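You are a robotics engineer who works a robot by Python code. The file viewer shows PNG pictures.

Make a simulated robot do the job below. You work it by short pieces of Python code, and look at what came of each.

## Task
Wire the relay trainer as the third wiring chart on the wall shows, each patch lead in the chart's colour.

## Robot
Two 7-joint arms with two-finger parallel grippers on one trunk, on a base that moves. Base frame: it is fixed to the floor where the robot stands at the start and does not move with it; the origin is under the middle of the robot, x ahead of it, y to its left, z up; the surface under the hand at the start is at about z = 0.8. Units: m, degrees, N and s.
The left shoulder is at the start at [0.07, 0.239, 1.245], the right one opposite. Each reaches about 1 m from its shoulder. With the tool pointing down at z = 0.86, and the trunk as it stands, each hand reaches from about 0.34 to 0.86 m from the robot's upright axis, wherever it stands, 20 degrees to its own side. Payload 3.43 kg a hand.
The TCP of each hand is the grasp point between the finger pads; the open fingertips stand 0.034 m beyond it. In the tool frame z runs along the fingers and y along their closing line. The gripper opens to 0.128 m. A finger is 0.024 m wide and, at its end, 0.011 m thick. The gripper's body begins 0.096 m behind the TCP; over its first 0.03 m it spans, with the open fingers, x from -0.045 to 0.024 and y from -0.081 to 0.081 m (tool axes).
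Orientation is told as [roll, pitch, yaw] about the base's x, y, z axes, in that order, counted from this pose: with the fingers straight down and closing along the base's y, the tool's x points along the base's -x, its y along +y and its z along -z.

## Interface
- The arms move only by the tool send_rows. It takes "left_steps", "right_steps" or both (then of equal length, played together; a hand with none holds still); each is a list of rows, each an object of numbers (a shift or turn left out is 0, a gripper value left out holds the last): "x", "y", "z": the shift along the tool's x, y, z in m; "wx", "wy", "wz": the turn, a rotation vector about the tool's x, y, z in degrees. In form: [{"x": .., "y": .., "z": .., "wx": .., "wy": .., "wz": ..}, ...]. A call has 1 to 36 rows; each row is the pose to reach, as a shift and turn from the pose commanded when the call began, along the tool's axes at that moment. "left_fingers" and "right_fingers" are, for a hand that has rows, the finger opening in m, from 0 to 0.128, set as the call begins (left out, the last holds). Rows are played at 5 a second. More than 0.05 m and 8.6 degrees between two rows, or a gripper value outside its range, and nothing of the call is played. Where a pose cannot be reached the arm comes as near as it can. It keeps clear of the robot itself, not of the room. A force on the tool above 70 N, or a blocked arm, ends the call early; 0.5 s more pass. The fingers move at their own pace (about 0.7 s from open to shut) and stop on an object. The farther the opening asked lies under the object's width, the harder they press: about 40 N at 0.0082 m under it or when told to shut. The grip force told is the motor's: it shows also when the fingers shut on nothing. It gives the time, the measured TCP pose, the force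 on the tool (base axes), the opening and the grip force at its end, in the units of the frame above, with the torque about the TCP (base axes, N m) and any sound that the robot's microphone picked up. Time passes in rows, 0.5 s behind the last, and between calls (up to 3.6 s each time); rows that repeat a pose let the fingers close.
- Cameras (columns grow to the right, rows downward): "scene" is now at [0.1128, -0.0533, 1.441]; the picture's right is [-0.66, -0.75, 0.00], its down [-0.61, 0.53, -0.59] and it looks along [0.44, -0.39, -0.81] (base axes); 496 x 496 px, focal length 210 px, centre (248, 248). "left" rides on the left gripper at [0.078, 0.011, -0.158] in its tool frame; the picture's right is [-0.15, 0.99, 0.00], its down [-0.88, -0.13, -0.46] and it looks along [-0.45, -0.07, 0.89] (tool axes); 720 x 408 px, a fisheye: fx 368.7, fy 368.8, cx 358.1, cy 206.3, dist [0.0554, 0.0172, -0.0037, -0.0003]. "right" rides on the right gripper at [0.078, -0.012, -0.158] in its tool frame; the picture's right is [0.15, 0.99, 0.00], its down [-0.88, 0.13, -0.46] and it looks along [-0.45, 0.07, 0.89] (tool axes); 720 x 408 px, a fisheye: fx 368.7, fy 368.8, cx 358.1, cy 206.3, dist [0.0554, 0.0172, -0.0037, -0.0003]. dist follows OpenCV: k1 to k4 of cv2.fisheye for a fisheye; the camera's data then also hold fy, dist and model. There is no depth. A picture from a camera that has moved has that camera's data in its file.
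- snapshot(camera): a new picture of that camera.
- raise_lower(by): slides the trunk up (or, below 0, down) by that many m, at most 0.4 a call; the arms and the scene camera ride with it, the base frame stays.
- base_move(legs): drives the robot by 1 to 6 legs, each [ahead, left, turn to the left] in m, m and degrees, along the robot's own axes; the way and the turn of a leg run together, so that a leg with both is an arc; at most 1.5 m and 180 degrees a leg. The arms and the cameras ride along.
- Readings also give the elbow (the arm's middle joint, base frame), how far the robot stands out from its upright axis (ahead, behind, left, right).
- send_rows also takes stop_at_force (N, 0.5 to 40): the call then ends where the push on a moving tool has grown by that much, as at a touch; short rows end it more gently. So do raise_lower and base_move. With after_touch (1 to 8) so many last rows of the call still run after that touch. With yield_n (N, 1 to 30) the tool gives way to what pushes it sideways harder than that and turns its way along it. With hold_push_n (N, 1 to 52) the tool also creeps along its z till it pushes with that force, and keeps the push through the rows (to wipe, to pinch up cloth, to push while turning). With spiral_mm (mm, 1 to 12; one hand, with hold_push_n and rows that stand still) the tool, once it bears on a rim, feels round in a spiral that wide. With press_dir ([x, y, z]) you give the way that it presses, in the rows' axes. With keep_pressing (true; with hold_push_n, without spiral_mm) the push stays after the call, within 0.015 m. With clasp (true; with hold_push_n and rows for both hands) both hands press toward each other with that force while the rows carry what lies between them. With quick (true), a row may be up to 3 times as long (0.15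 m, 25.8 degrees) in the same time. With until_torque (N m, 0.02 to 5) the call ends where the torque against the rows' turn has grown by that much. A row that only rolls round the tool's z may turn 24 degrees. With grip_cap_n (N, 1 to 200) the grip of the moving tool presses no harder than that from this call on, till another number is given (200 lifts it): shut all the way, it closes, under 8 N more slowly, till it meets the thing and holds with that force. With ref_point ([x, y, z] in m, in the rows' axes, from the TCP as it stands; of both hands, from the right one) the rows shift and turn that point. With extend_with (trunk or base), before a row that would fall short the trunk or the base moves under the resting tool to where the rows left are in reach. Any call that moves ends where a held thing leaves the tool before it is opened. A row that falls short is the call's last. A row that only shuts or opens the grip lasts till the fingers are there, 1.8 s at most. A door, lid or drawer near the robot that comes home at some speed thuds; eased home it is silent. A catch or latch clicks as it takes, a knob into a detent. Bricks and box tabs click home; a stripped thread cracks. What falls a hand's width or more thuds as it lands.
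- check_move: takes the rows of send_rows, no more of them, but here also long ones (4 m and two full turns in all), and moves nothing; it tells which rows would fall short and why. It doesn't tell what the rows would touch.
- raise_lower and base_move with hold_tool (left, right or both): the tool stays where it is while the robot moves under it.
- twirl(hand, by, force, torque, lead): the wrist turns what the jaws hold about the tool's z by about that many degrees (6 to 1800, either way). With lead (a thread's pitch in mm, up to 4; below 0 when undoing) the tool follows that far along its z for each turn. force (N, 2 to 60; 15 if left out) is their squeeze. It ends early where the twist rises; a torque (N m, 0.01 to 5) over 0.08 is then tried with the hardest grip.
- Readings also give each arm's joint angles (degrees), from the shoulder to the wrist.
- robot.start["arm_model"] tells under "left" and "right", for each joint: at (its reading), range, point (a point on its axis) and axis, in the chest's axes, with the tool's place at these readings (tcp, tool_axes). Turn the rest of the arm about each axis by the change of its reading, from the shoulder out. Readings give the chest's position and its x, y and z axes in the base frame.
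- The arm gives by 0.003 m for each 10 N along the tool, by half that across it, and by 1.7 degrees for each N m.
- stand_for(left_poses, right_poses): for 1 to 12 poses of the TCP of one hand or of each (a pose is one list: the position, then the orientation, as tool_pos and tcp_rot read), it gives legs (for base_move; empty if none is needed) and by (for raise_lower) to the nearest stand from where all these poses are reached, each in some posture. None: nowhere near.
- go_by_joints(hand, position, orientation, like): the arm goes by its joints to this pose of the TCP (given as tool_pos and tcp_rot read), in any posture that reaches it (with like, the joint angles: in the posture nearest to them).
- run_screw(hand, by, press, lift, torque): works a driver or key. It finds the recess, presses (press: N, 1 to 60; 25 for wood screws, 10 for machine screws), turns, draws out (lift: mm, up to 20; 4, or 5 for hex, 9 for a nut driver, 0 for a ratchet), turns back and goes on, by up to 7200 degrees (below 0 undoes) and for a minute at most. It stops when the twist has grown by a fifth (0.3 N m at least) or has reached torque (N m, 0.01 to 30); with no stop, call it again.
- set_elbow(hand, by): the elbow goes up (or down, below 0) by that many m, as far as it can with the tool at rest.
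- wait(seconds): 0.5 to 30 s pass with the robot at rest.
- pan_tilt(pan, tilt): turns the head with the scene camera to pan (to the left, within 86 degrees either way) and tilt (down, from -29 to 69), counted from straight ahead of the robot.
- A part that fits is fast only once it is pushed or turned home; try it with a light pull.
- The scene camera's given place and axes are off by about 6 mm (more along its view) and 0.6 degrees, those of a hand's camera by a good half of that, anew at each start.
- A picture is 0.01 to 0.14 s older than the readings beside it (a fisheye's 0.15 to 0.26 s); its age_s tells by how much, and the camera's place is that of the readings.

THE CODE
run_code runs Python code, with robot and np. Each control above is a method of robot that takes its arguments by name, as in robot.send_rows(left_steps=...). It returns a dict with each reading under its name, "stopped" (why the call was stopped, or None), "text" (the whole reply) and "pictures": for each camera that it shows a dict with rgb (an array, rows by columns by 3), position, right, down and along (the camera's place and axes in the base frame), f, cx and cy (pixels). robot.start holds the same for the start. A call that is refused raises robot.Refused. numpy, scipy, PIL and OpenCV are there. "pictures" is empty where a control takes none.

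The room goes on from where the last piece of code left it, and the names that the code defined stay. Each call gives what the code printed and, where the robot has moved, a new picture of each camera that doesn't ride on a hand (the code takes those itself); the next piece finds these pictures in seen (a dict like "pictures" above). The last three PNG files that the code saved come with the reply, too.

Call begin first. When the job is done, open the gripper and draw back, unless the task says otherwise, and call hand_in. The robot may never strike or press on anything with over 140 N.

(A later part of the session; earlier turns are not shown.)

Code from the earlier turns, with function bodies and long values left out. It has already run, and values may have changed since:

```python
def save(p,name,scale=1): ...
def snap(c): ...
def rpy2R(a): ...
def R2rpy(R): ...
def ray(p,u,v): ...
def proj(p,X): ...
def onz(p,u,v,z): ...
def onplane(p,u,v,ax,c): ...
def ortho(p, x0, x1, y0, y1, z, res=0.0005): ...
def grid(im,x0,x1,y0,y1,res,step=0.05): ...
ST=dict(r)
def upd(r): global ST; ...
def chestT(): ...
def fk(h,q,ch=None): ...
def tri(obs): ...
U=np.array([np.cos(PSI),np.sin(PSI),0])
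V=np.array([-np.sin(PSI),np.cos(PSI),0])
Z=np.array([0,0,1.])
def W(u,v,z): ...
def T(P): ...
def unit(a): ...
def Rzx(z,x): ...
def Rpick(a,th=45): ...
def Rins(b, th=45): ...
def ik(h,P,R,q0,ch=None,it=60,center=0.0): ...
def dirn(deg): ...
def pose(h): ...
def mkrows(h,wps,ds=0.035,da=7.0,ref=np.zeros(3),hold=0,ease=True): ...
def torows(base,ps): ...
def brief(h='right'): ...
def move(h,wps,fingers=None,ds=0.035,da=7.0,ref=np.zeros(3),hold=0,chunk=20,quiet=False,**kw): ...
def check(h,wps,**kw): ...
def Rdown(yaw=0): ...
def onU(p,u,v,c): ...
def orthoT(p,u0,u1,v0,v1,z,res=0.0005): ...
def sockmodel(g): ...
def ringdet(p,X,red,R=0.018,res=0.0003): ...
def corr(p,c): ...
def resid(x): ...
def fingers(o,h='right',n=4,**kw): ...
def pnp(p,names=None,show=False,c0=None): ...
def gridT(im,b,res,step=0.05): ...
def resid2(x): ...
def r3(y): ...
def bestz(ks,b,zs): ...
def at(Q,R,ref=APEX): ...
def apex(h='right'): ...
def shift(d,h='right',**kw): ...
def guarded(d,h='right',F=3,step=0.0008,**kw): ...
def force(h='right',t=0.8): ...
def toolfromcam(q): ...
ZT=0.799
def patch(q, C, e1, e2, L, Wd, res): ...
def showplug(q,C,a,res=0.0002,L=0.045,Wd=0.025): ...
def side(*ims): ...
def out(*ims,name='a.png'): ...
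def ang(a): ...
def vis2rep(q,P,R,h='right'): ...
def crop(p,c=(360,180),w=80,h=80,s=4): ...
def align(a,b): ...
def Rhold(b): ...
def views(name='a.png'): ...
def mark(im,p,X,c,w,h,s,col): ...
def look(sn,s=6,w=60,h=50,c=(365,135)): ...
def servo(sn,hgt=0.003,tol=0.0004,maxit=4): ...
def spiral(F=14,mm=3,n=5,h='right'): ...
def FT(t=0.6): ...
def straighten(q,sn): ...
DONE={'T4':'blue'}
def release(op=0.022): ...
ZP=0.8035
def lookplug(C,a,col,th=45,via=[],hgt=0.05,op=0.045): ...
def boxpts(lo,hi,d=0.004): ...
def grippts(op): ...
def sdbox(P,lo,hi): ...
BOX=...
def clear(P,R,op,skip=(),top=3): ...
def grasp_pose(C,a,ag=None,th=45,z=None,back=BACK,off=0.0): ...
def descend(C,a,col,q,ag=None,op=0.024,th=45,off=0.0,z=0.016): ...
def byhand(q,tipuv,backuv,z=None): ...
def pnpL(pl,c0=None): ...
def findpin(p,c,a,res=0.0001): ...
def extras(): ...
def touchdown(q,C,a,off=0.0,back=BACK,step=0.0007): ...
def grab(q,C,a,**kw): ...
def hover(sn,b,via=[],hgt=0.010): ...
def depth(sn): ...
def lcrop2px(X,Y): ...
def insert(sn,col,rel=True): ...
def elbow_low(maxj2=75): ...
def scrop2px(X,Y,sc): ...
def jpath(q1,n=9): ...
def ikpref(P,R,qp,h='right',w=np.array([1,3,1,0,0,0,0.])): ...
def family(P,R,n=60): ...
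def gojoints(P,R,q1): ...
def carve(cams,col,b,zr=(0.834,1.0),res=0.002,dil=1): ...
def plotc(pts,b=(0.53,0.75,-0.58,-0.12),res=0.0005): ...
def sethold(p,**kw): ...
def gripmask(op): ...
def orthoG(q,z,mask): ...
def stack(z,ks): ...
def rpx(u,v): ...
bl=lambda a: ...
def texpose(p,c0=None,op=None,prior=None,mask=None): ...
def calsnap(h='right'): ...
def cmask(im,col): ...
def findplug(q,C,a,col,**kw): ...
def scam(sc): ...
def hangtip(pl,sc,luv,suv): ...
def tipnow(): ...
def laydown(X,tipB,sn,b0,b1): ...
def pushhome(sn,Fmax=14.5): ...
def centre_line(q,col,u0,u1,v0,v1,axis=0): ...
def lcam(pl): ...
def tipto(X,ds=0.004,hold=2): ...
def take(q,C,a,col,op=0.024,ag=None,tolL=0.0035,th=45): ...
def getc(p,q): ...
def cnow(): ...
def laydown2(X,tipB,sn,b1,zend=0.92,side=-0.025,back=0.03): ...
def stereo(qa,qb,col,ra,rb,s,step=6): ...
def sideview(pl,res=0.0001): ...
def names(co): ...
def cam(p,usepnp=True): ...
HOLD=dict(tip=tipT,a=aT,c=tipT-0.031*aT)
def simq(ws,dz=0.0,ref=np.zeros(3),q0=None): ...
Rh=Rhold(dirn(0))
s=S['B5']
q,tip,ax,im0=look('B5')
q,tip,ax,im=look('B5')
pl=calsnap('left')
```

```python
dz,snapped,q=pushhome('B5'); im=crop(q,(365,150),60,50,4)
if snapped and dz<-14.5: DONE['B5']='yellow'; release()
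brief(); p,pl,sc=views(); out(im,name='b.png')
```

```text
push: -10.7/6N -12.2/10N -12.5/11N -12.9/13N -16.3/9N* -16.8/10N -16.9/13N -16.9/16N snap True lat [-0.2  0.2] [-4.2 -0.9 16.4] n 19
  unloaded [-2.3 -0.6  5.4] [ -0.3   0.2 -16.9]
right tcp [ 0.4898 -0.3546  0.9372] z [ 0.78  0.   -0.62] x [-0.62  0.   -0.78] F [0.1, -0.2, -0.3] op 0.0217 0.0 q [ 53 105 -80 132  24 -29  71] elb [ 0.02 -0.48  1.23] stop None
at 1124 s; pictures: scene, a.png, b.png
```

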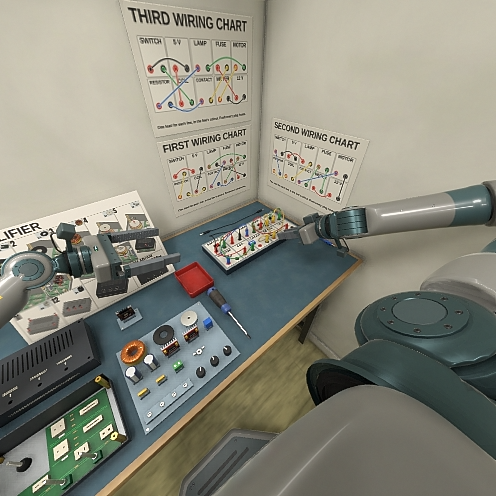

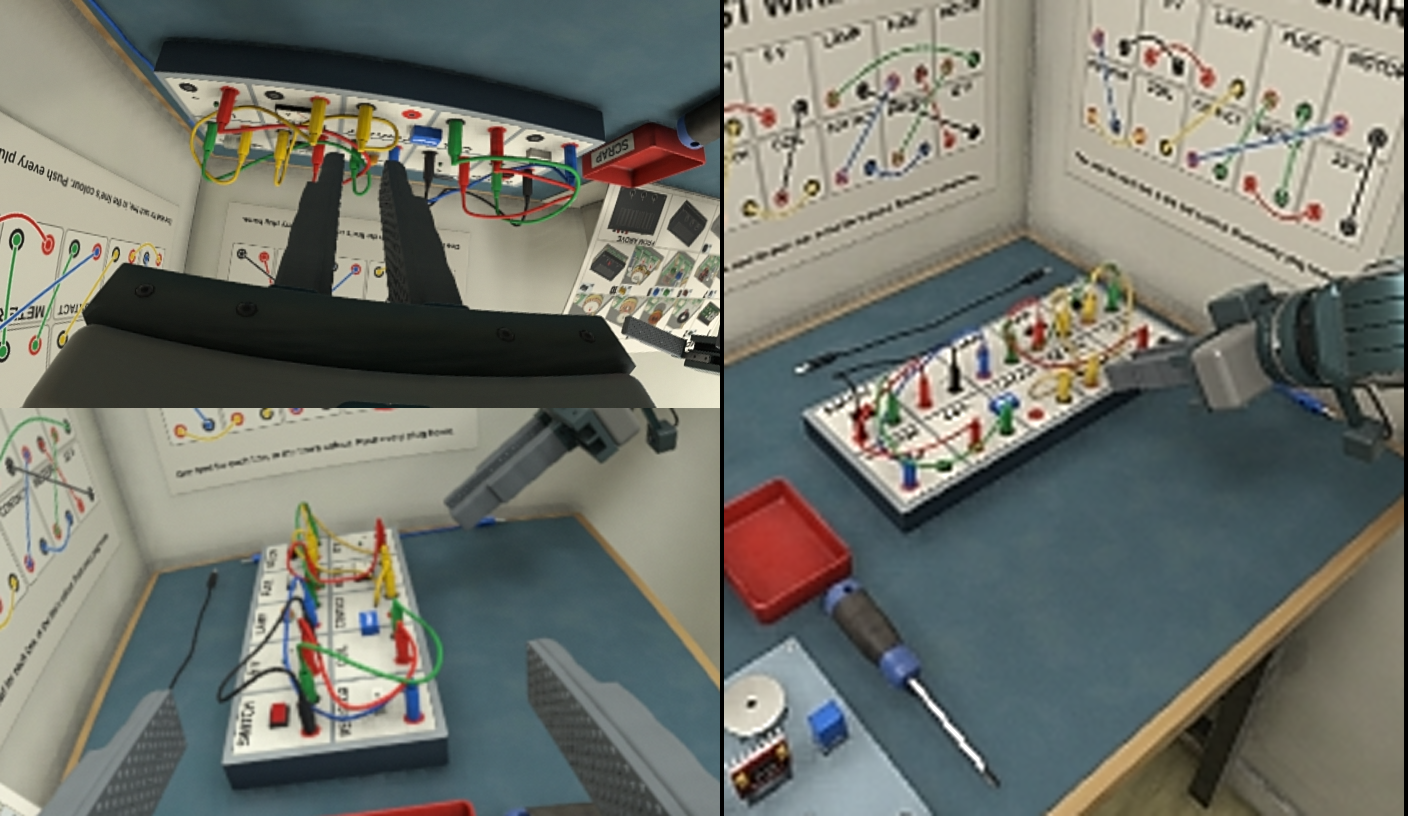

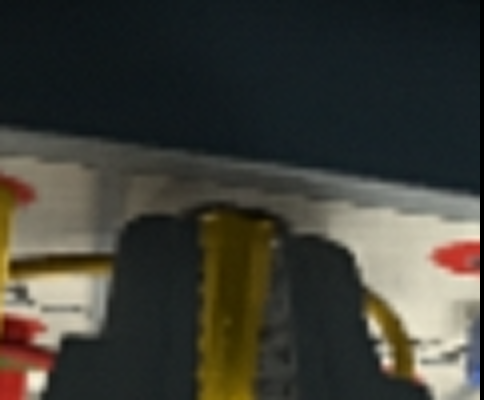

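```python
move('right',[(W(0.48,-0.40,0.98),Rins(dirn(0),65))],ds=0.02)
r=upd(robot.raise_lower(by=0.12,hold_tool='both')); print(extras()); brief(); print(ST['chest position'])
Rw=Rins(dirn(-90),74)
ws=[(W(0.48,-0.46,0.97),Rins(dirn(-45),76)),(W(0.48,-0.52,0.92),Rw)]
print(check('right',ws+[(W(0.48,-0.585,0.835),Rw),(W(0.48,-0.52,0.835),Rw)])); simq(ws+[(W(0.48,-0.585,0.835),Rw)])
for w in ws+[(W(0.48,-0.585,0.835),Rw)]: print(clear(*w,0.0))
```

```text
right tcp [ 0.4789 -0.4     0.9794] z [ 0.42  0.   -0.91] x [-0.91 -0.   -0.42] F [0.7, 0.6, -0.1] op 0.0217 0.0 q [ 35 105 -43 119  88 -54  23] elb [ 0.05 -0.47  1.27] stop None
[]
right tcp [ 0.4788 -0.4012  0.9781] z [ 0.42  0.   -0.91] x [-0.91  0.   -0.42] F [-0.1, -0.5, 0.3] op 0.0217 0.0 q [ 29  99 -54 117  72 -42  30] elb [ 0.08 -0.48  1.34] stop None
[0.0414, 0.1786, 1.299]
every row is in reach
dz 0.0 end [ 31.  74. -50.  73.  65. -68.  91.] min|j6| 45.0 e 0.0 elb [ 0.17 -0.46  1.19]
[(75.3, 'body', 'sidewall'), (105.8, 'finger', 'B8'), (125.0, 'finger', 'trainer')]
[(66.1, 'finger', 'sidewall'), (70.2, 'body', 'sidewall'), (90.4, 'finger', 'trainer')]
[(1.1, 'finger', 'sidewall'), (5.2, 'body', 'sidewall'), (80.1, 'finger', 'trainer')]
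at 1128 s; pictures: scene
```

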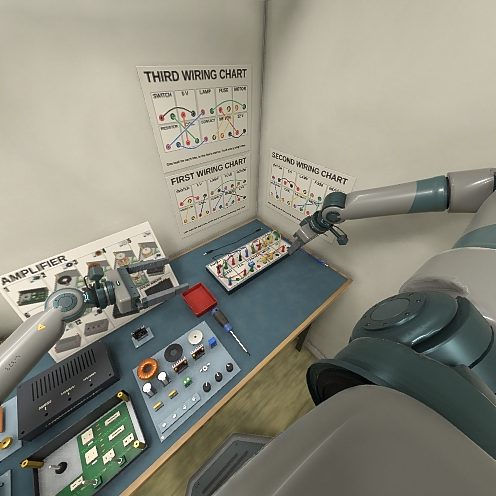

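```python
ws=[(W(0.48,-0.45,0.97),Rins(dirn(-45),78)),(W(0.49,-0.51,0.92),Rins(dirn(-90),80))]
move('right',ws,ds=0.02,da=6,hold=3,fingers=0.05); print(ST['stands out'])
p,pl,sc=views(); q,n=cam(p); print(n); qW1=q
im,A_,B_=patch(q,W(0.50,-0.57,ZT+0.002),U,V,0.13,0.07,0.0003); out(im,name='b.png')
```

```text
right tcp [ 0.4903 -0.5085  0.9227] z [-0.   -0.17 -0.98] x [ 0.    0.98 -0.17] F [0.0, 0.1, 0.0] op 0.0495 0.1 q [ 33  80 -46  90  71 -80  99] elb [ 0.16 -0.47  1.23] stop None
[0.686, 0.299, 0.439, 0.734]
21
at 1132 s; pictures: scene, a.png, b.png
```

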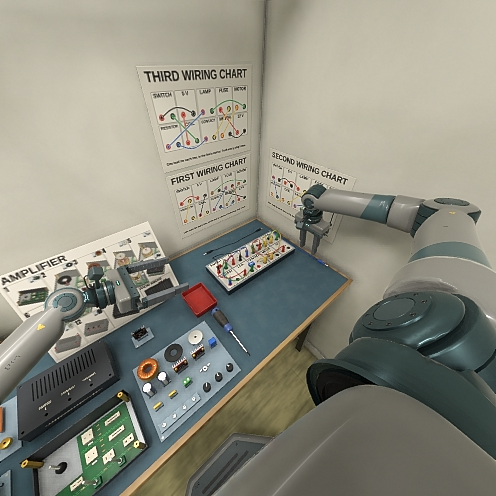

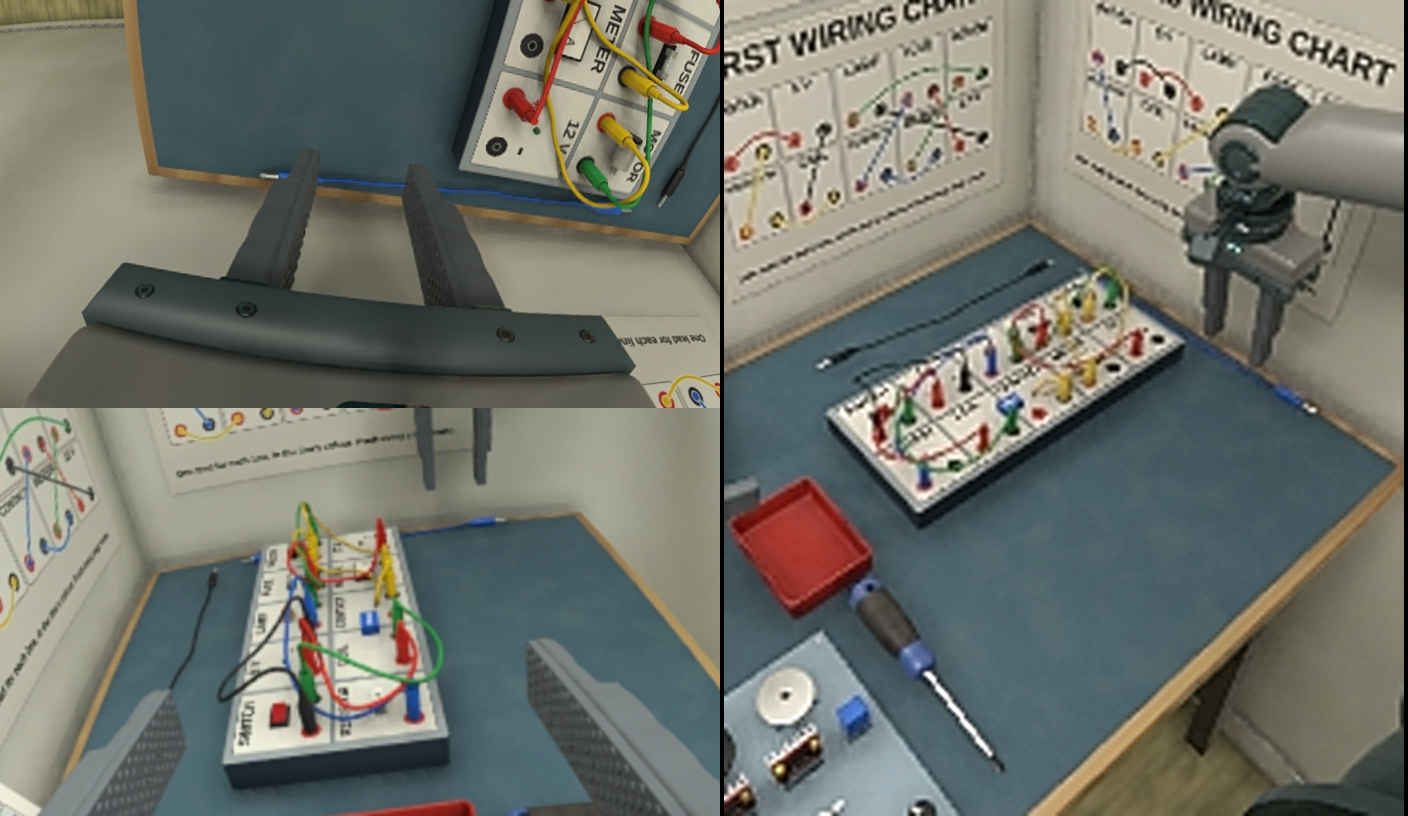

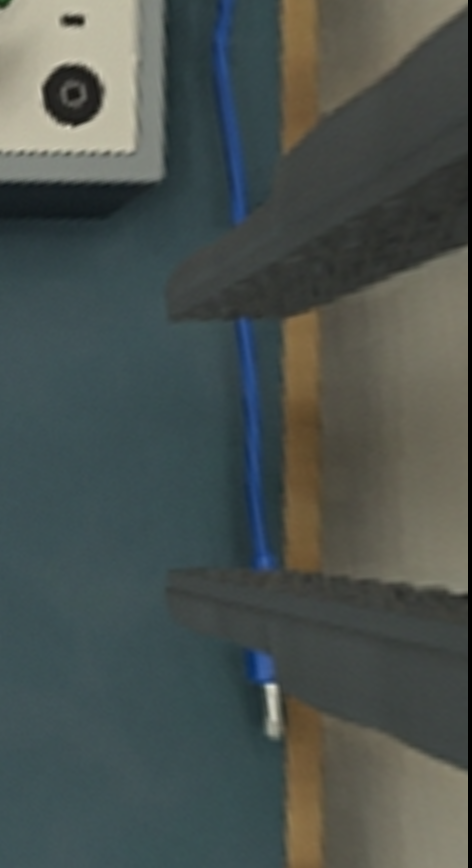

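```python
qs=[]
for t in [(W(0.50,-0.50,0.97),Rins(dirn(-50),50)),(W(0.62,-0.50,0.99),Rins(dirn(-80),50))]:
    c=check('right',t); print(c,clear(*t,0.1))
    if c=='every row is in reach':
        move('right',t,ds=0.02,da=6,hold=3,fingers=0.1); p=calsnap(); q,n=cam(p); print(n); qs.append(q)
out(qs[0]['rgb'],qs[1]['rgb'])
```

```text
every row is in reach [(44.0, 'finger', 'sidewall'), (71.2, 'finger', 'B8'), (75.8, 'body', 'sidewall')]
right tcp [ 0.5005 -0.5011  0.9682] z [ 0.42 -0.49 -0.76] x [-0.49  0.59 -0.65] F [0.4, 0.1, 0.0] op 0.1006 0.1 q [ 25  92 -51 114  35 -62  96] elb [ 0.11 -0.48  1.29] stop None
27
every row is in reach [(65.8, 'finger', 'sidewall'), (86.1, 'finger', 'T9'), (90.6, 'finger', 'T8')]
right tcp [ 0.62   -0.4993  0.9897] z [ 0.11 -0.63 -0.77] x [-0.14  0.76 -0.64] F [-0.5, -0.7, 0.4] op 0.1006 0.0 q [ 47  62 -46  88  31 -98  94] elb [ 0.26 -0.42  1.17] stop None
0
at 1137 s; pictures: scene, a.png
```

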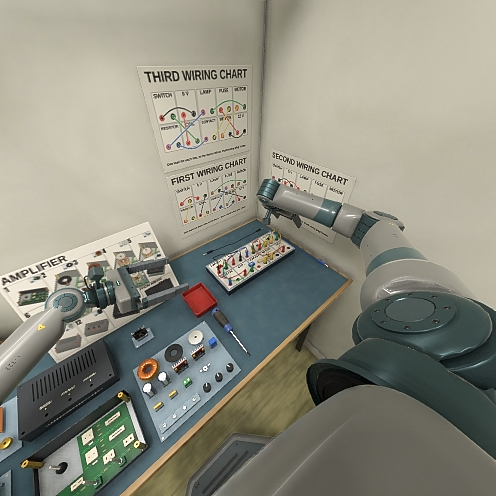

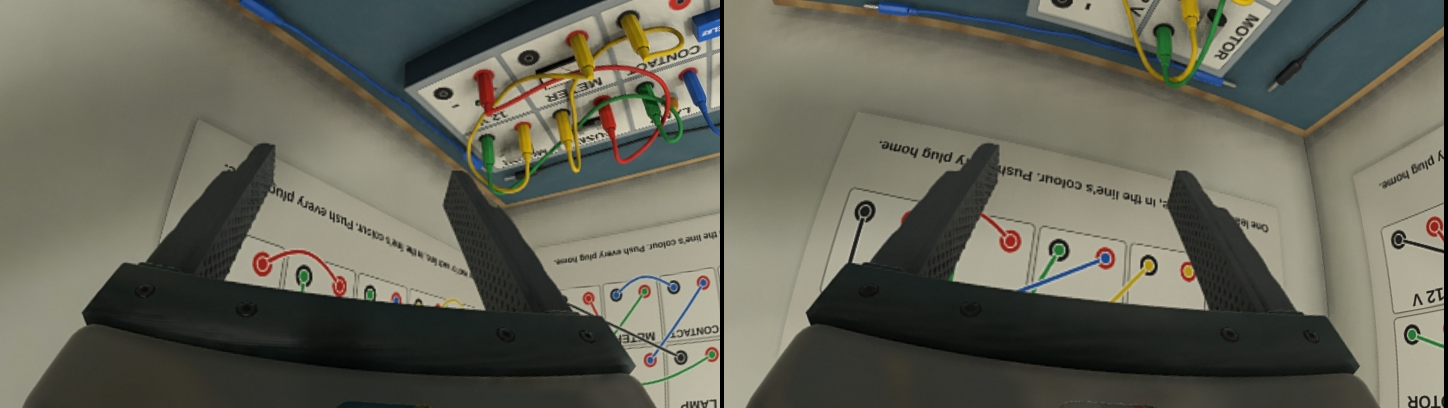

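```python
for a_,b_ in [((198,120),(132,112)),((339,286),(286,241)),((370,293),(334,250)),((396,299),(381,258))]:
    X_,e=tri([(qs[0],*a_),(qs[1],*b_)]); print(T(X_),np.round(e,1).tolist())
print(T(onz(qs[0],500,208,ZT)),T(onz(qs[1],584,137,ZT)))
Cb,ab=byhand(qs[1],(140,6),(196,11)); print(T(Cb),ang(ab))
```

```text
[ 0.44   -0.6146  0.9002] [[-1.3, 2.7], [0.4, -2.4]]
[ 0.5931 -0.6146  0.984 ] [[-0.8, 2.2], [0.6, -2.5]]
[ 0.6307 -0.6132  0.9838] [[-0.9, 2.8], [0.8, -3.4]]
[ 0.6694 -0.6134  0.9832] [[-1.0, 3.0], [0.8, -3.7]]
[ 0.9052 -0.597   0.799 ] [ 0.9205 -0.5991  0.799 ]
len 0.0575
[ 0.4417 -0.5844  0.8035] -174.99814131251458
at 1137 s; pictures: none, as the robot has not moved
```

```python
BOX['sidewall']=([-1,-1,0],[2,-0.613,3])
CORN=np.array([0.012,0,0.0355]); Rw=Rins(dirn(-90),72)
ws=[(W(0.51,-0.50,0.98),Rins(dirn(-90),70)),at(W(0.485,-0.54,0.87),Rw,CORN),at(W(0.485,-0.572,0.83),Rw,CORN)]
fin=at(W(0.485,-0.584,ZT),Rw,CORN)
print(check('right',ws+[fin,at(W(0.455,-0.50,ZT),Rw,CORN)])); print([clear(*w,0.0,top=2) for w in ws+[fin]]); simq(ws+[fin])
move('right',ws,ds=0.015,da=5,hold=3,fingers=0.0,grip_cap_n=200); print(ST['stands out'])
p=calsnap(); q,n=cam(p); Pv,Rv=toolfromcam(q); print(n,T(Pv+Rv@CORN))
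im=crop(p,(360,150),120,70,5); mark(im,q,Pv+Rv@CORN,(360,150),120,70,5,(255,0,255)); mark(im,q,W(0.485,-0.584,ZT),(360,150),120,70,5,(0,255,255))
out(im); pa,A_,B_=patch(q,W(0.50,-0.57,ZT+0.002),U,V,0.10,0.04,0.0003); out(p['rgb'],pa,name='b.png')
```

```text
every row is in reach
[[(90.1, 'finger', 'sidewall'), (99.7, 'finger', 'B8')], [(50.6, 'finger', 'sidewall'), (59.4, 'body', 'sidewall')], [(18.6, 'finger', 'sidewall'), (27.4, 'body', 'sidewall')], [(6.6, 'finger', 'sidewall'), (15.4, 'body', 'sidewall')]]
dz 0.0 end [ 24.  72. -39.  74.  58. -72.  91.] min|j6| 72.0 e 0.0 elb [ 0.17 -0.45  1.17]
right tcp [ 0.4857 -0.5731  0.8677] z [ 0.   -0.31 -0.95] x [ 0.    0.95 -0.31] F [0.1, -0.5, 0.5] op 0.0001 29.7 q [ 25  76 -40  81  60 -74  95] elb [ 0.16 -0.46  1.2 ] stop None
[0.686, 0.299, 0.439, 0.78]
0 [ 0.4844 -0.5741  0.8305]
at 1141 s; pictures: scene, a.png, b.png
```

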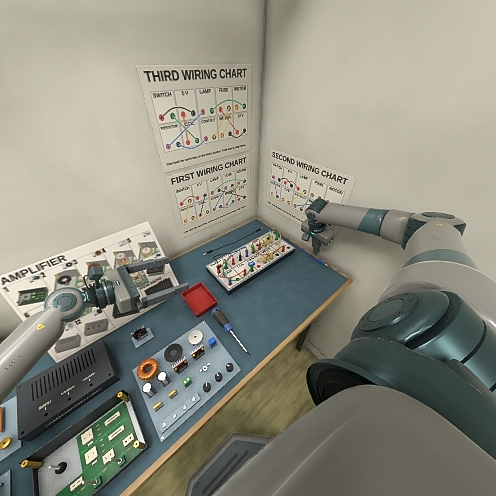

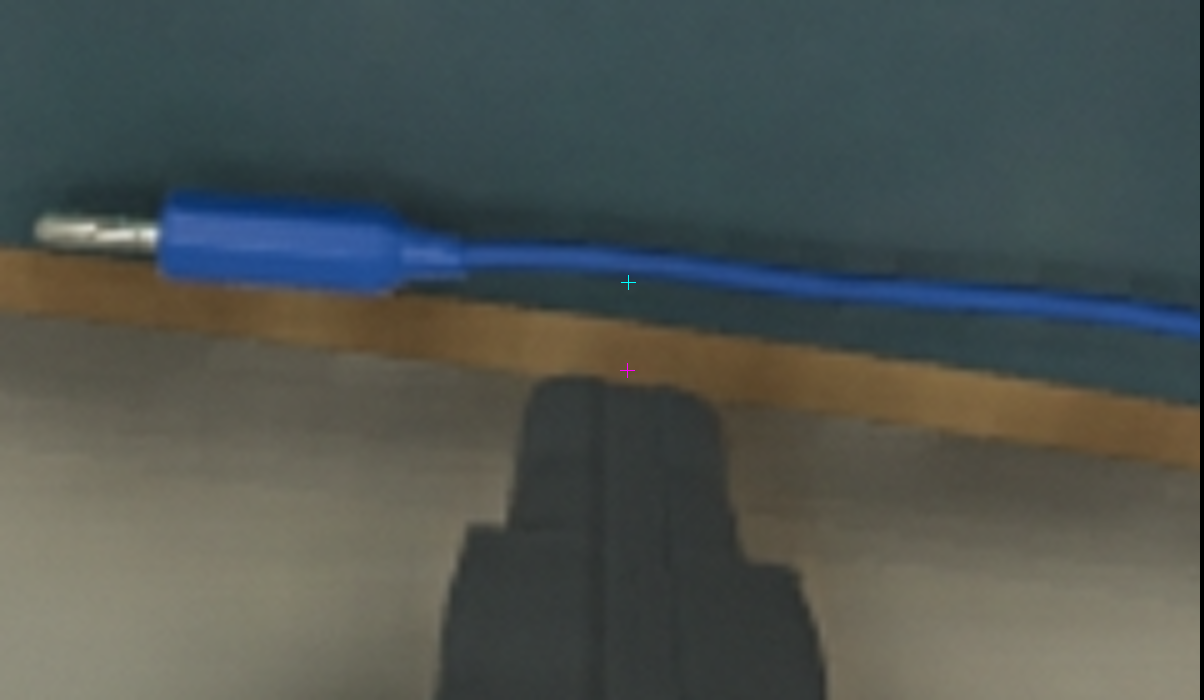

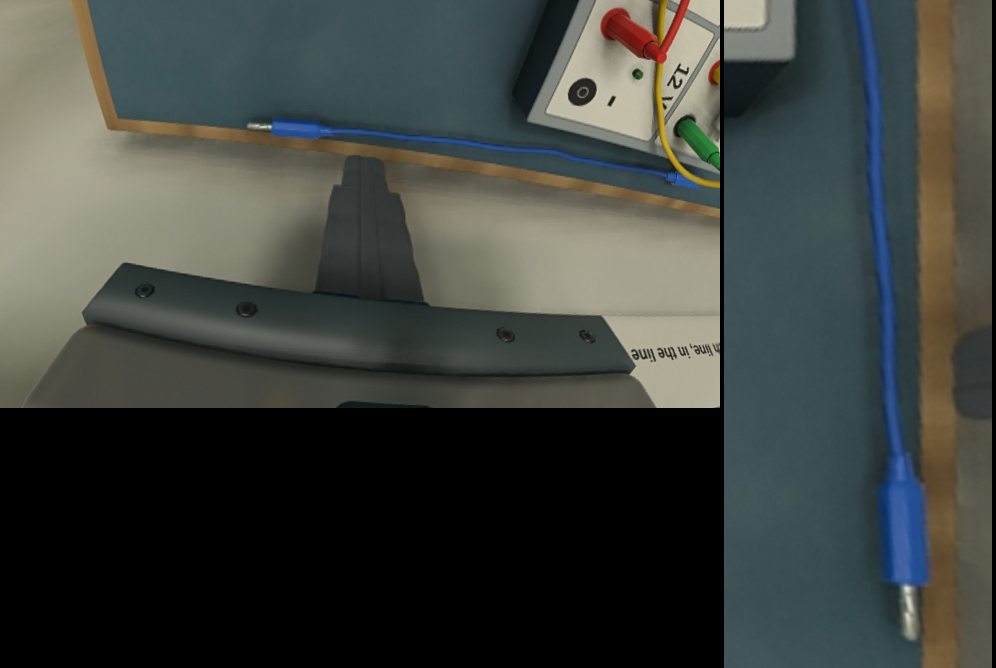

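```python
shift(W(0.482,-0.5855,ZT+0.011)-(Pv+Rv@CORN),ds=0.005,hold=3,quiet=True)
p=calsnap(); q,n=cam(p); Pv,Rv=toolfromcam(q); print(n,T(Pv+Rv@CORN),FT(0.5))
im=crop(p,(360,150),70,40,5); Xc=Pv+Rv@CORN; mark(im,q,Xc,(360,150),70,40,5,(255,0,255)); mark(im,q,np.r_[Xc[:2],ZT],(360,150),70,40,5,(0,255,255))
out(im)
```

```text
0 [ 0.4831 -0.5847  0.8095] [ 0.  -0.1 -0.1]
at 1144 s; pictures: scene, a.png
```

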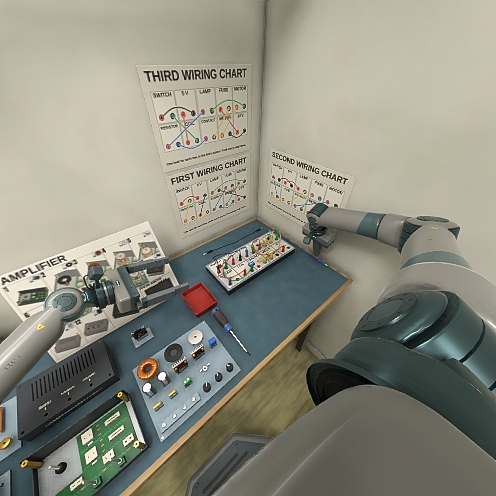

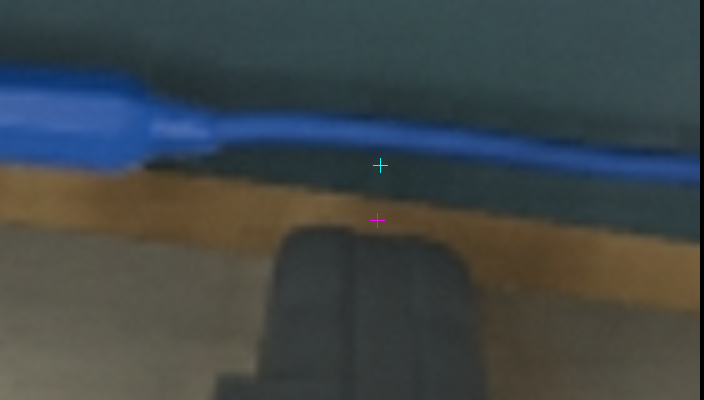

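```python
r=guarded(-0.017*Z,F=2.5,step=0.0007); f=FT(0.6); print(f)
p=calsnap(); q,n=cam(p); Pv,Rv=toolfromcam(q); print(n,T(Pv+Rv@CORN)); im1=crop(p,(360,150),70,40,5)
shift(0.02*V-0.004*U,ds=0.002,hold=2,quiet=True,stop_at_force=6); print(FT(0.6),extras())
p=calsnap(); q,n=cam(p); Pv,Rv=toolfromcam(q); print(n,T(Pv+Rv@CORN)); im2=crop(p,(360,150),70,40,5)
out(np.vstack([im1,im2]),p['rgb'])
```

```text
guarded: ["stopped in row 20 (right hand): the force on the tool changed by as much as was asked; the commanded pose now lies on the row's line, as far along as the tool got"] moved [-0.0008  0.0004 -0.0106] F [-1.5, -0.1, 2.1]
[-1.4  0.8  2. ]
0 [ 0.4826 -0.5861  0.798 ]
[ 0.5 -1.8  1.9] []
0 [ 0.4798 -0.5647  0.7995]
at 1152 s; pictures: scene, a.png
```

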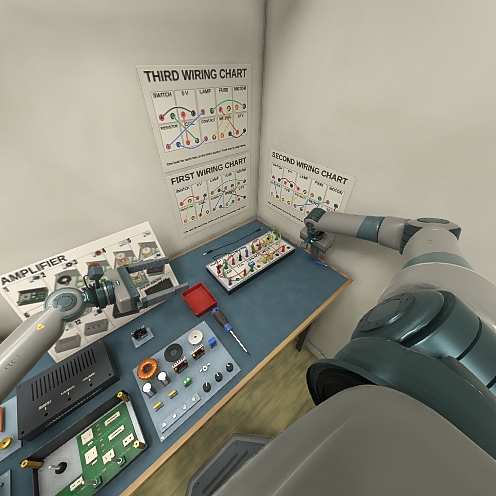

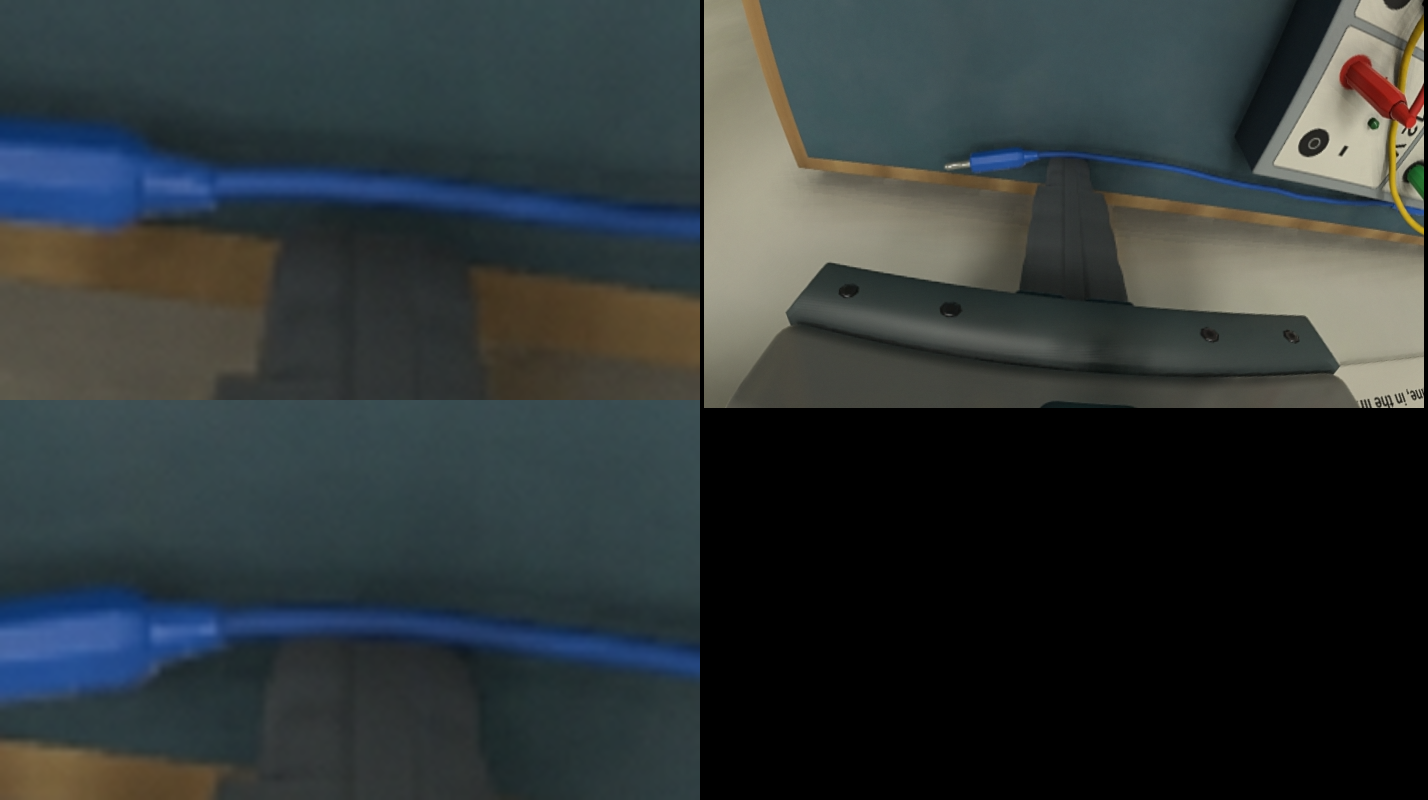

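```python
ims=[]
for dv in (0.03*V-0.006*U,0.03*V-0.012*U):
    shift(dv,ds=0.003,hold=2,quiet=True,stop_at_force=6); print(FT(0.6),extras())
    p=calsnap(); q,n=cam(p); Pv,Rv=toolfromcam(q); print(n,T(Pv+Rv@CORN)); ims.append(p['rgb'])
out(*ims)
```

```text
>> ["stopped in row 3 (right hand): the force on the tool changed by as much as was asked; the commanded pose now lies on the row's line, as far along as the tool got"]
  !! stopped stopped in row 3 (right hand): the force on the tool changed by as much as was asked; the commanded pose now lies on the row's line, as far along as the tool got err 0.0311 0.2
right tcp [ 0.4787 -0.5649  0.8358] z [ 0.01 -0.31 -0.95] x [ 0.    0.95 -0.31] F [0.5, 0.2, 0.3] op 0.0001 29.8 q [ 22  74 -40  81  59 -71  97] elb [ 0.15 -0.46  1.18] stop stopped in row 3 (right hand): the force on the tool changed by as much as was asked; the commanded pose now lies on the row's line, as far along as the tool got
[-0.1  0.1  0. ] []
0 [ 0.4799 -0.5651  0.7981]
  >> ["stopped in row 5 (right hand): the force on the tool changed by as much as was asked; the commanded pose now lies on the row's line, as far along as the tool got"]
  !! stopped stopped in row 5 (right hand): the force on the tool changed by as much as was asked; the commanded pose now lies on the row's line, as far along as the tool got err 0.0235 0.3
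right tcp [ 0.4752 -0.556   0.8365] z [ 0.01 -0.31 -0.95] x [-0.    0.95 -0.31] F [-0.3, 0.0, 0.2] op 0.0001 30.2 q [ 21  75 -40  82  59 -72  98] elb [ 0.15 -0.46  1.19] stop stopped in row 5 (right hand): the force on the tool changed by as much as was asked; the commanded pose now lies on the row's line, as far along as the tool got
[-1.   1.3  2.4] []
0 [ 0.4781 -0.5562  0.798 ]
at 1156 s; pictures: scene, a.png
```

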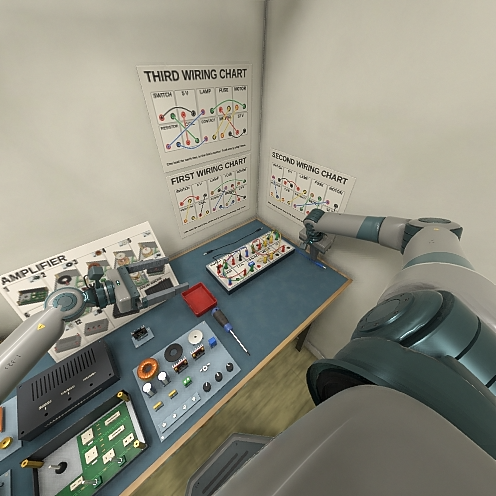

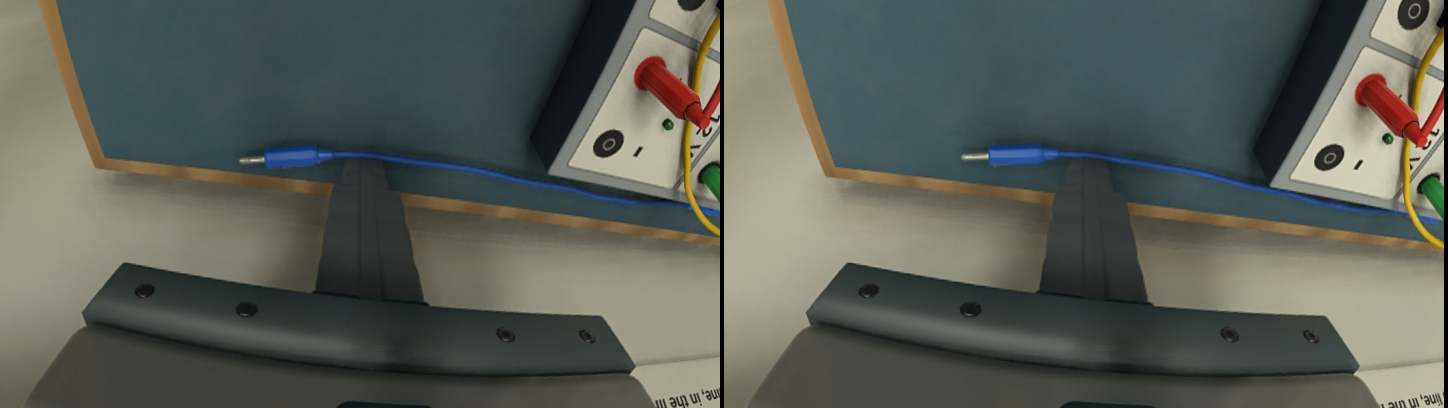

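```python
shift(0.001*Z,hold=2,quiet=True); print(FT(0.6)); ims=[]
for dv in (0.025*V-0.006*U,0.025*V-0.010*U):
    shift(dv,ds=0.003,hold=2,quiet=True,stop_at_force=10); print(FT(0.6),extras())
    p=calsnap(); q,n=cam(p); Pv,Rv=toolfromcam(q); print(n,T(Pv+Rv@CORN)); ims.append(p['rgb'])
out(*ims)
```

```text
[-0.1  0.4  0.2]
[ 0.4 -2.5  2.1] []
10 [ 0.4704 -0.5311  0.7991]
[ 1.4 -3.   2.7] []
10 [ 0.4609 -0.5055  0.7989]
at 1163 s; pictures: scene, a.png
```

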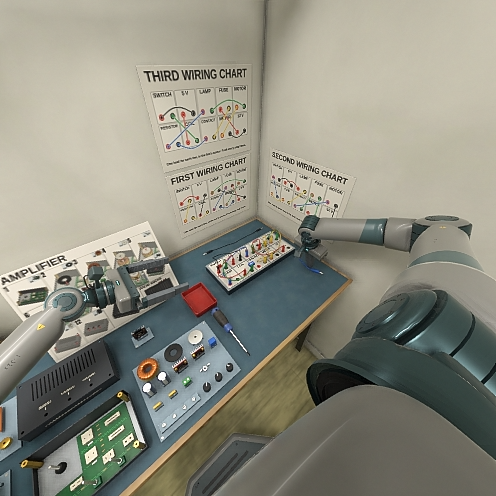

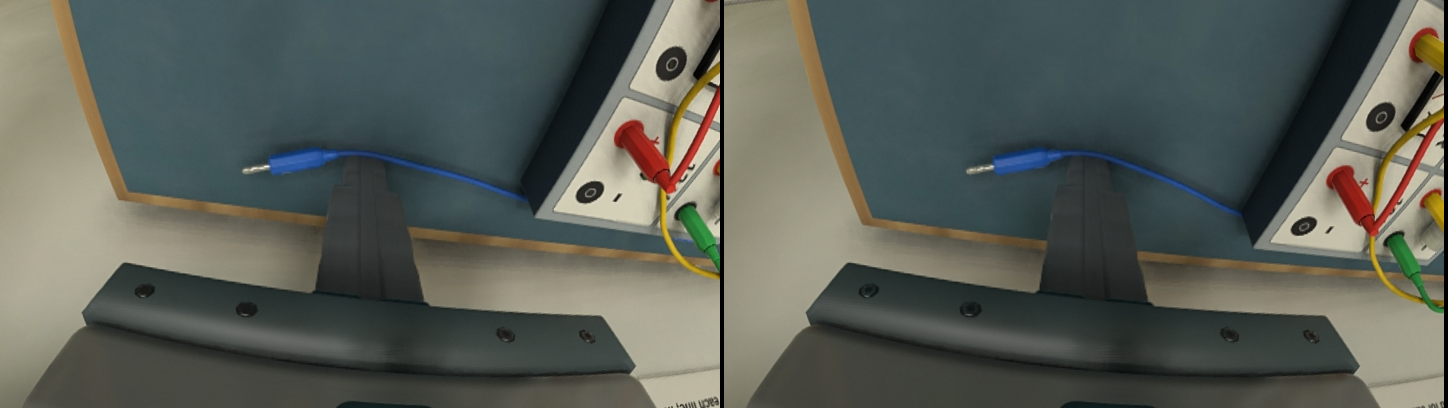

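```python
P,R=pose('right'); move('right',[(P-0.004*V+0.001*Z,R),(P-0.002*V+0.02*Z,R),(P+0.02*V+0.07*Z,R)],ds=0.006,hold=2)
p=calsnap(); q,n=cam(p); print(n)
m=(p['rgb'][...,2].astype(int)-p['rgb'][...,0]>70)
Cb,ab,ib=findplug(q,W(0.425,-0.513,ZP),dirn(-158),'blue'); print(T(Cb),ang(ab),ib)
out(p['rgb'],showplug(q,Cb,ab))
r=upd(robot.raise_lower(by=0.06,hold_tool='both')); print(extras(),ST['chest position']); brief()
via=[(W(0.46,-0.48,0.95),Rzx(-Z,dirn(150))),(W(0.46,-0.49,0.95),Rzx(-Z,dirn(195)))]
for th in (45,42):
    g=grasp_pose(Cb,ab,th=th); print(clear(*g,0.024),check('right',via+[g])); simq(via+[g])
```

```text
right tcp [ 0.4612 -0.4868  0.9058] z [ 0.01 -0.31 -0.95] x [ 0.    0.95 -0.31] F [0.4, 0.2, 0.1] op 0.0001 30.0 q [ 20  82 -38 101  61 -80 111] elb [ 0.14 -0.48  1.23] stop None
21
[ 0.4207 -0.5096  0.8035] -177.36529613150142 (np.float64(0.03170388898012748), np.float64(0.013874160444417164))
[] [0.0433, 0.1779, 1.3581]
right tcp [ 0.4611 -0.4864  0.9059] z [ 0.01 -0.31 -0.95] x [ 0.    0.95 -0.31] F [0.5, -0.5, -0.3] op 0.0001 30.1 q [ 18  77 -41  97  56 -76 111] elb [ 0.14 -0.47  1.26] stop None
[(25.9, 'body', 'sidewall'), (26.2, 'body', 'B8'), (38.1, 'body', 'B6')] right hand would fall short: row 23 (row 23: the arm is stretched; short by 0.005 m and 2.0 degrees; the last pose is in reach with the trunk moved by -0.05 m; with extend_with the robot looks for a place from which the rows are in reach)
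dz 0.0 end [  54.   37.  -55.    6.   48. -100.  -35.] min|j6| 68.0 e 0.0116 elb [ 0.39 -0.29  1.16]
[(25.6, 'body', 'sidewall'), (34.6, 'body', 'B8'), (44.9, 'body', 'B6')] every row is in reach
dz 0.0 end [  50.   43.  -58.   20.   57. -101.  -29.] min|j6| 68.0 e 0.0 elb [ 0.35 -0.33  1.16]
at 1169 s; pictures: scene, a.png
```

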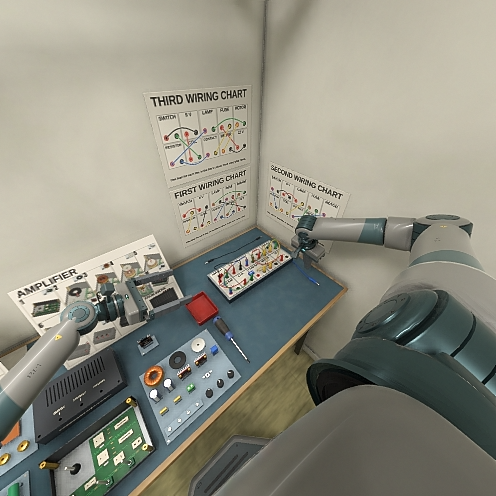

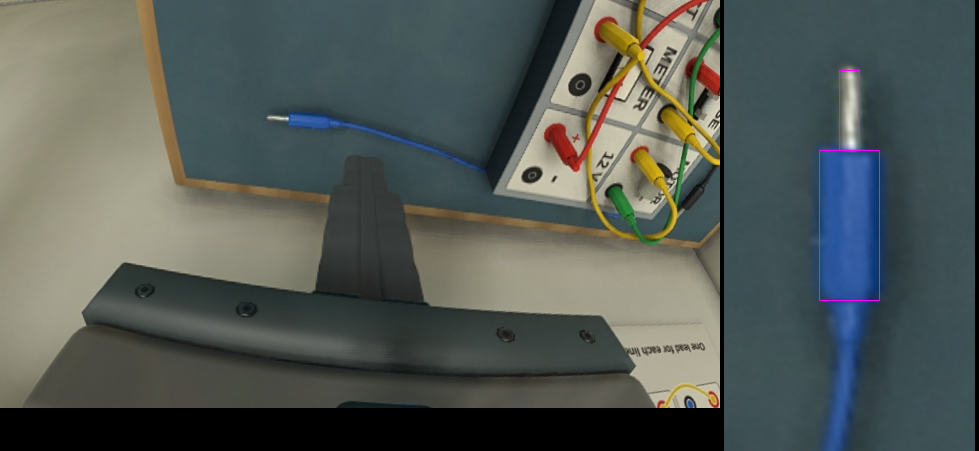

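```python
r=upd(robot.raise_lower(by=-0.06,hold_tool='both')); print(extras(),ST['chest position'])
via=[(W(0.46,-0.47,0.94),Rins(dirn(-45),80)),(W(0.45,-0.49,0.94),Rzx(-Z,dirn(183)))]
for th in (45,42):
    g=grasp_pose(Cb,ab,th=th); print(check('right',via+[at(Cb+0.09*Z-0.02*ab,Rpick(ab,th)),g])); simq(via+[at(Cb+0.09*Z-0.02*ab,Rpick(ab,th))]); simq(via+[g])
print([clear(*w,0.045,top=1) for w in via])
```

```text
[] [0.0418, 0.1779, 1.2999]
every row is in reach
dz 0.0 end [  66.   58.  -83.   47.   78. -115.  -15.] min|j6| 66.0 e 0.0009 elb [ 0.32 -0.4   1.2 ]
dz 0.0 end [  50.   49.  -55.   33.   56. -112.  -24.] min|j6| 66.0 e 0.0 elb [ 0.33 -0.36  1.12]
every row is in reach
dz 0.0 end [  62.   60.  -75.   51.   76. -115.  -14.] min|j6| 66.0 e 0.0008 elb [ 0.3  -0.41  1.2 ]
dz 0.0 end [  47.   52.  -53.   40.   58. -112.  -20.] min|j6| 66.0 e 0.0001 elb [ 0.31 -0.38  1.12]
[[(66.2, 'body', 'sidewall')], [(40.9, 'body', 'sidewall')]]
at 1170 s; pictures: scene
```

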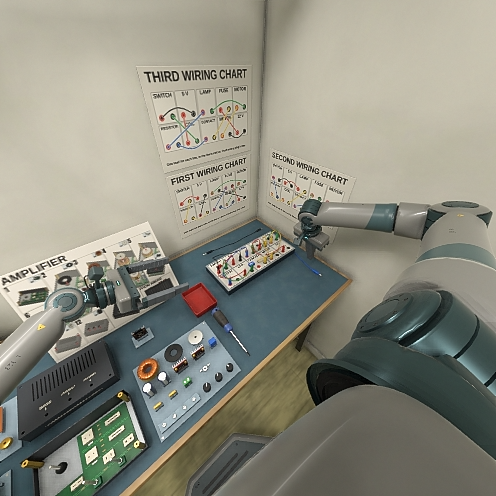

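```python
res=lookplug(Cb,ab,'blue',th=41,via=via)
q,Cb,ab,info=res; print(clear(*grasp_pose(Cb,ab,th=41),0.024),ST['chest position'])
out(q['rgb'],showplug(q,Cb,ab))
```

```text
right tcp [ 0.4542 -0.5066  0.8854] z [-0.66 -0.03 -0.75] x [-0.75 -0.04  0.66] F [0.0, -0.5, 0.0] op 0.045 0.0 q [  58   59  -72   50   75 -112  -14] elb [ 0.3  -0.41  1.17] stop None
look 0 [ 0.4219 -0.5082  0.8035] -177.7 [0.0293 0.0107] out 0.755
[(26.4, 'body', 'sidewall'), (36.2, 'body', 'B8'), (45.9, 'body', 'B6')] [0.0433, 0.1781, 1.2966]
at 1176 s; pictures: scene, a.png
```

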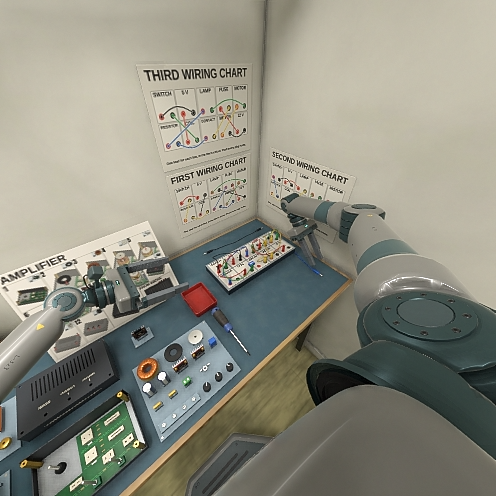

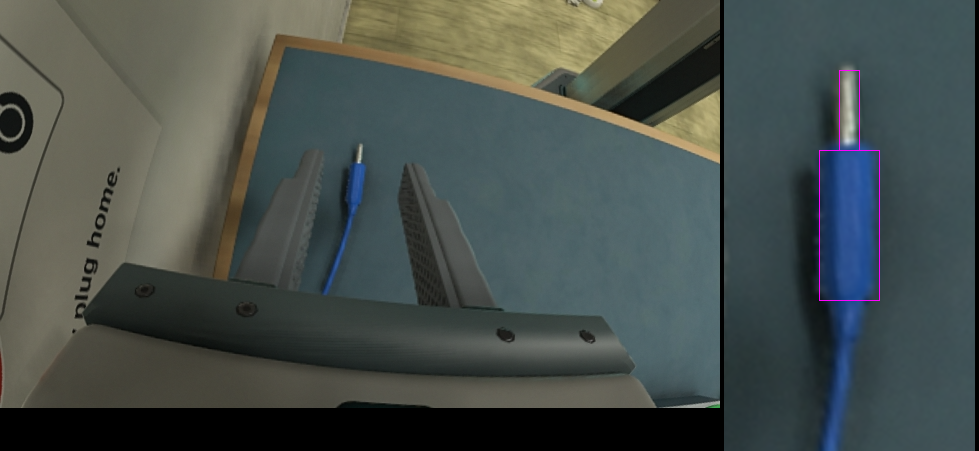

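```python
good,ims,last=take(q,Cb,ab,'blue',th=41); print(good); out(*ims); brief()
```

```text
relook 0 [ 0.4205 -0.5109  0.8035] -178.5 [0.0286 0.0099] apex-want mm [1.  0.3 7.7]
  guarded: ["stopped in row 20 (right hand): the force on the tool changed by as much as was asked; the commanded pose now lies on the row's line, as far along as the tool got"] moved [-0.0013  0.0008 -0.0117] F [-0.1, -0.7, -0.2]
  touch: n 0 apex vis [ 0.4283 -0.5099  0.8008] rep [ 0.426  -0.5087  0.8004]
  hold: pin 17.5..32.5 y 0.8 c [-0.004   0.      0.0372] a [ 0.7513 -0.      0.66  ] op 0.0094
True
right tcp [ 0.4399 -0.5075  0.8536] z [-0.66 -0.02 -0.75] x [-0.75 -0.03  0.66] F [0.2, 0.1, 0.7] op 0.0094 40.5 q [  55   59  -73   49   76 -108  -14] elb [ 0.3  -0.41  1.16] stop None
at 1186 s; pictures: scene, a.png
```

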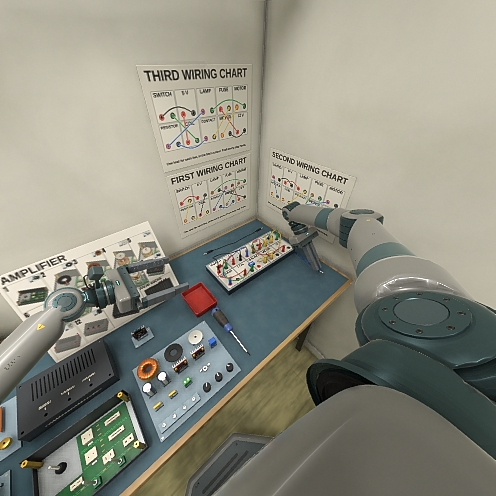

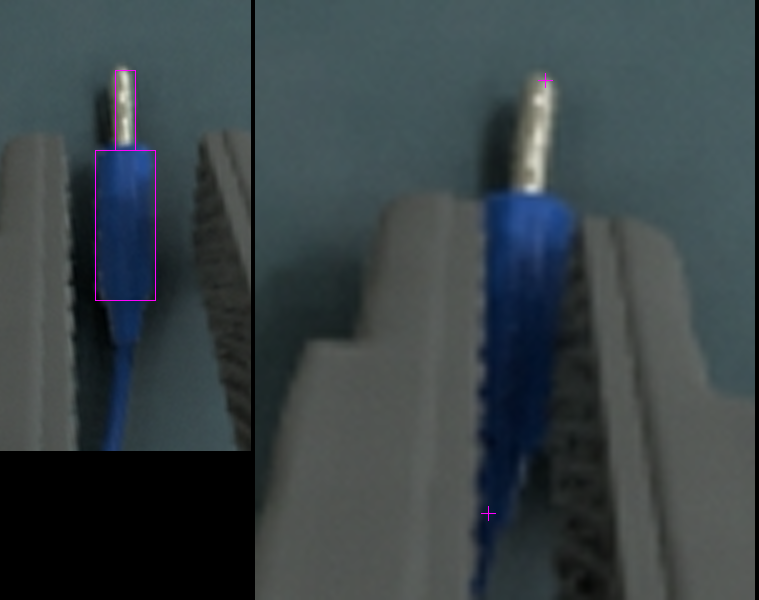

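```python
Ru=Rzx(-Z,dirn(180))
ws=[at(W(0.385,-0.505,0.85),Rpick(dirn(181),25),HOLD['c']),at(W(0.36,-0.50,0.89),Ru,HOLD['c']),at(W(0.36,-0.495,0.97),Rins(dirn(0),80),HOLD['c'])]
print([clear(*w,0.01,top=1) for w in ws]); c=check('right',ws,ref=HOLD['c']); print(c); simq(ws,ref=HOLD['c'])
if c=='every row is in reach': move('right',ws,ds=0.010,da=4,ref=HOLD['c'],hold=2); print(FT(0.6),ST['stands out'])
p,pl,sc=views()
```

```text
[[(27.6, 'body', 'sidewall')], [(32.0, 'body', 'sidewall')], [(37.0, 'body', 'sidewall')]]
every row is in reach
dz 0.0 end [ 44. 110. -70. 110.  96. -52.   1.] min|j6| 52.0 e 0.0 elb [ 0.01 -0.47  1.39]
right tcp [ 0.35   -0.4952  1.0057] z [ 0.18  0.   -0.98] x [-0.98 -0.   -0.18] F [-0.3, -0.5, 0.0] op 0.0094 40.0 q [ 45 111 -71 111  96 -52   1] elb [ 0.   -0.47  1.39] stop None
[ 0.2  0.2 -0.2] [0.686, 0.299, 0.438, 0.745]
at 1192 s; pictures: scene, a.png
```

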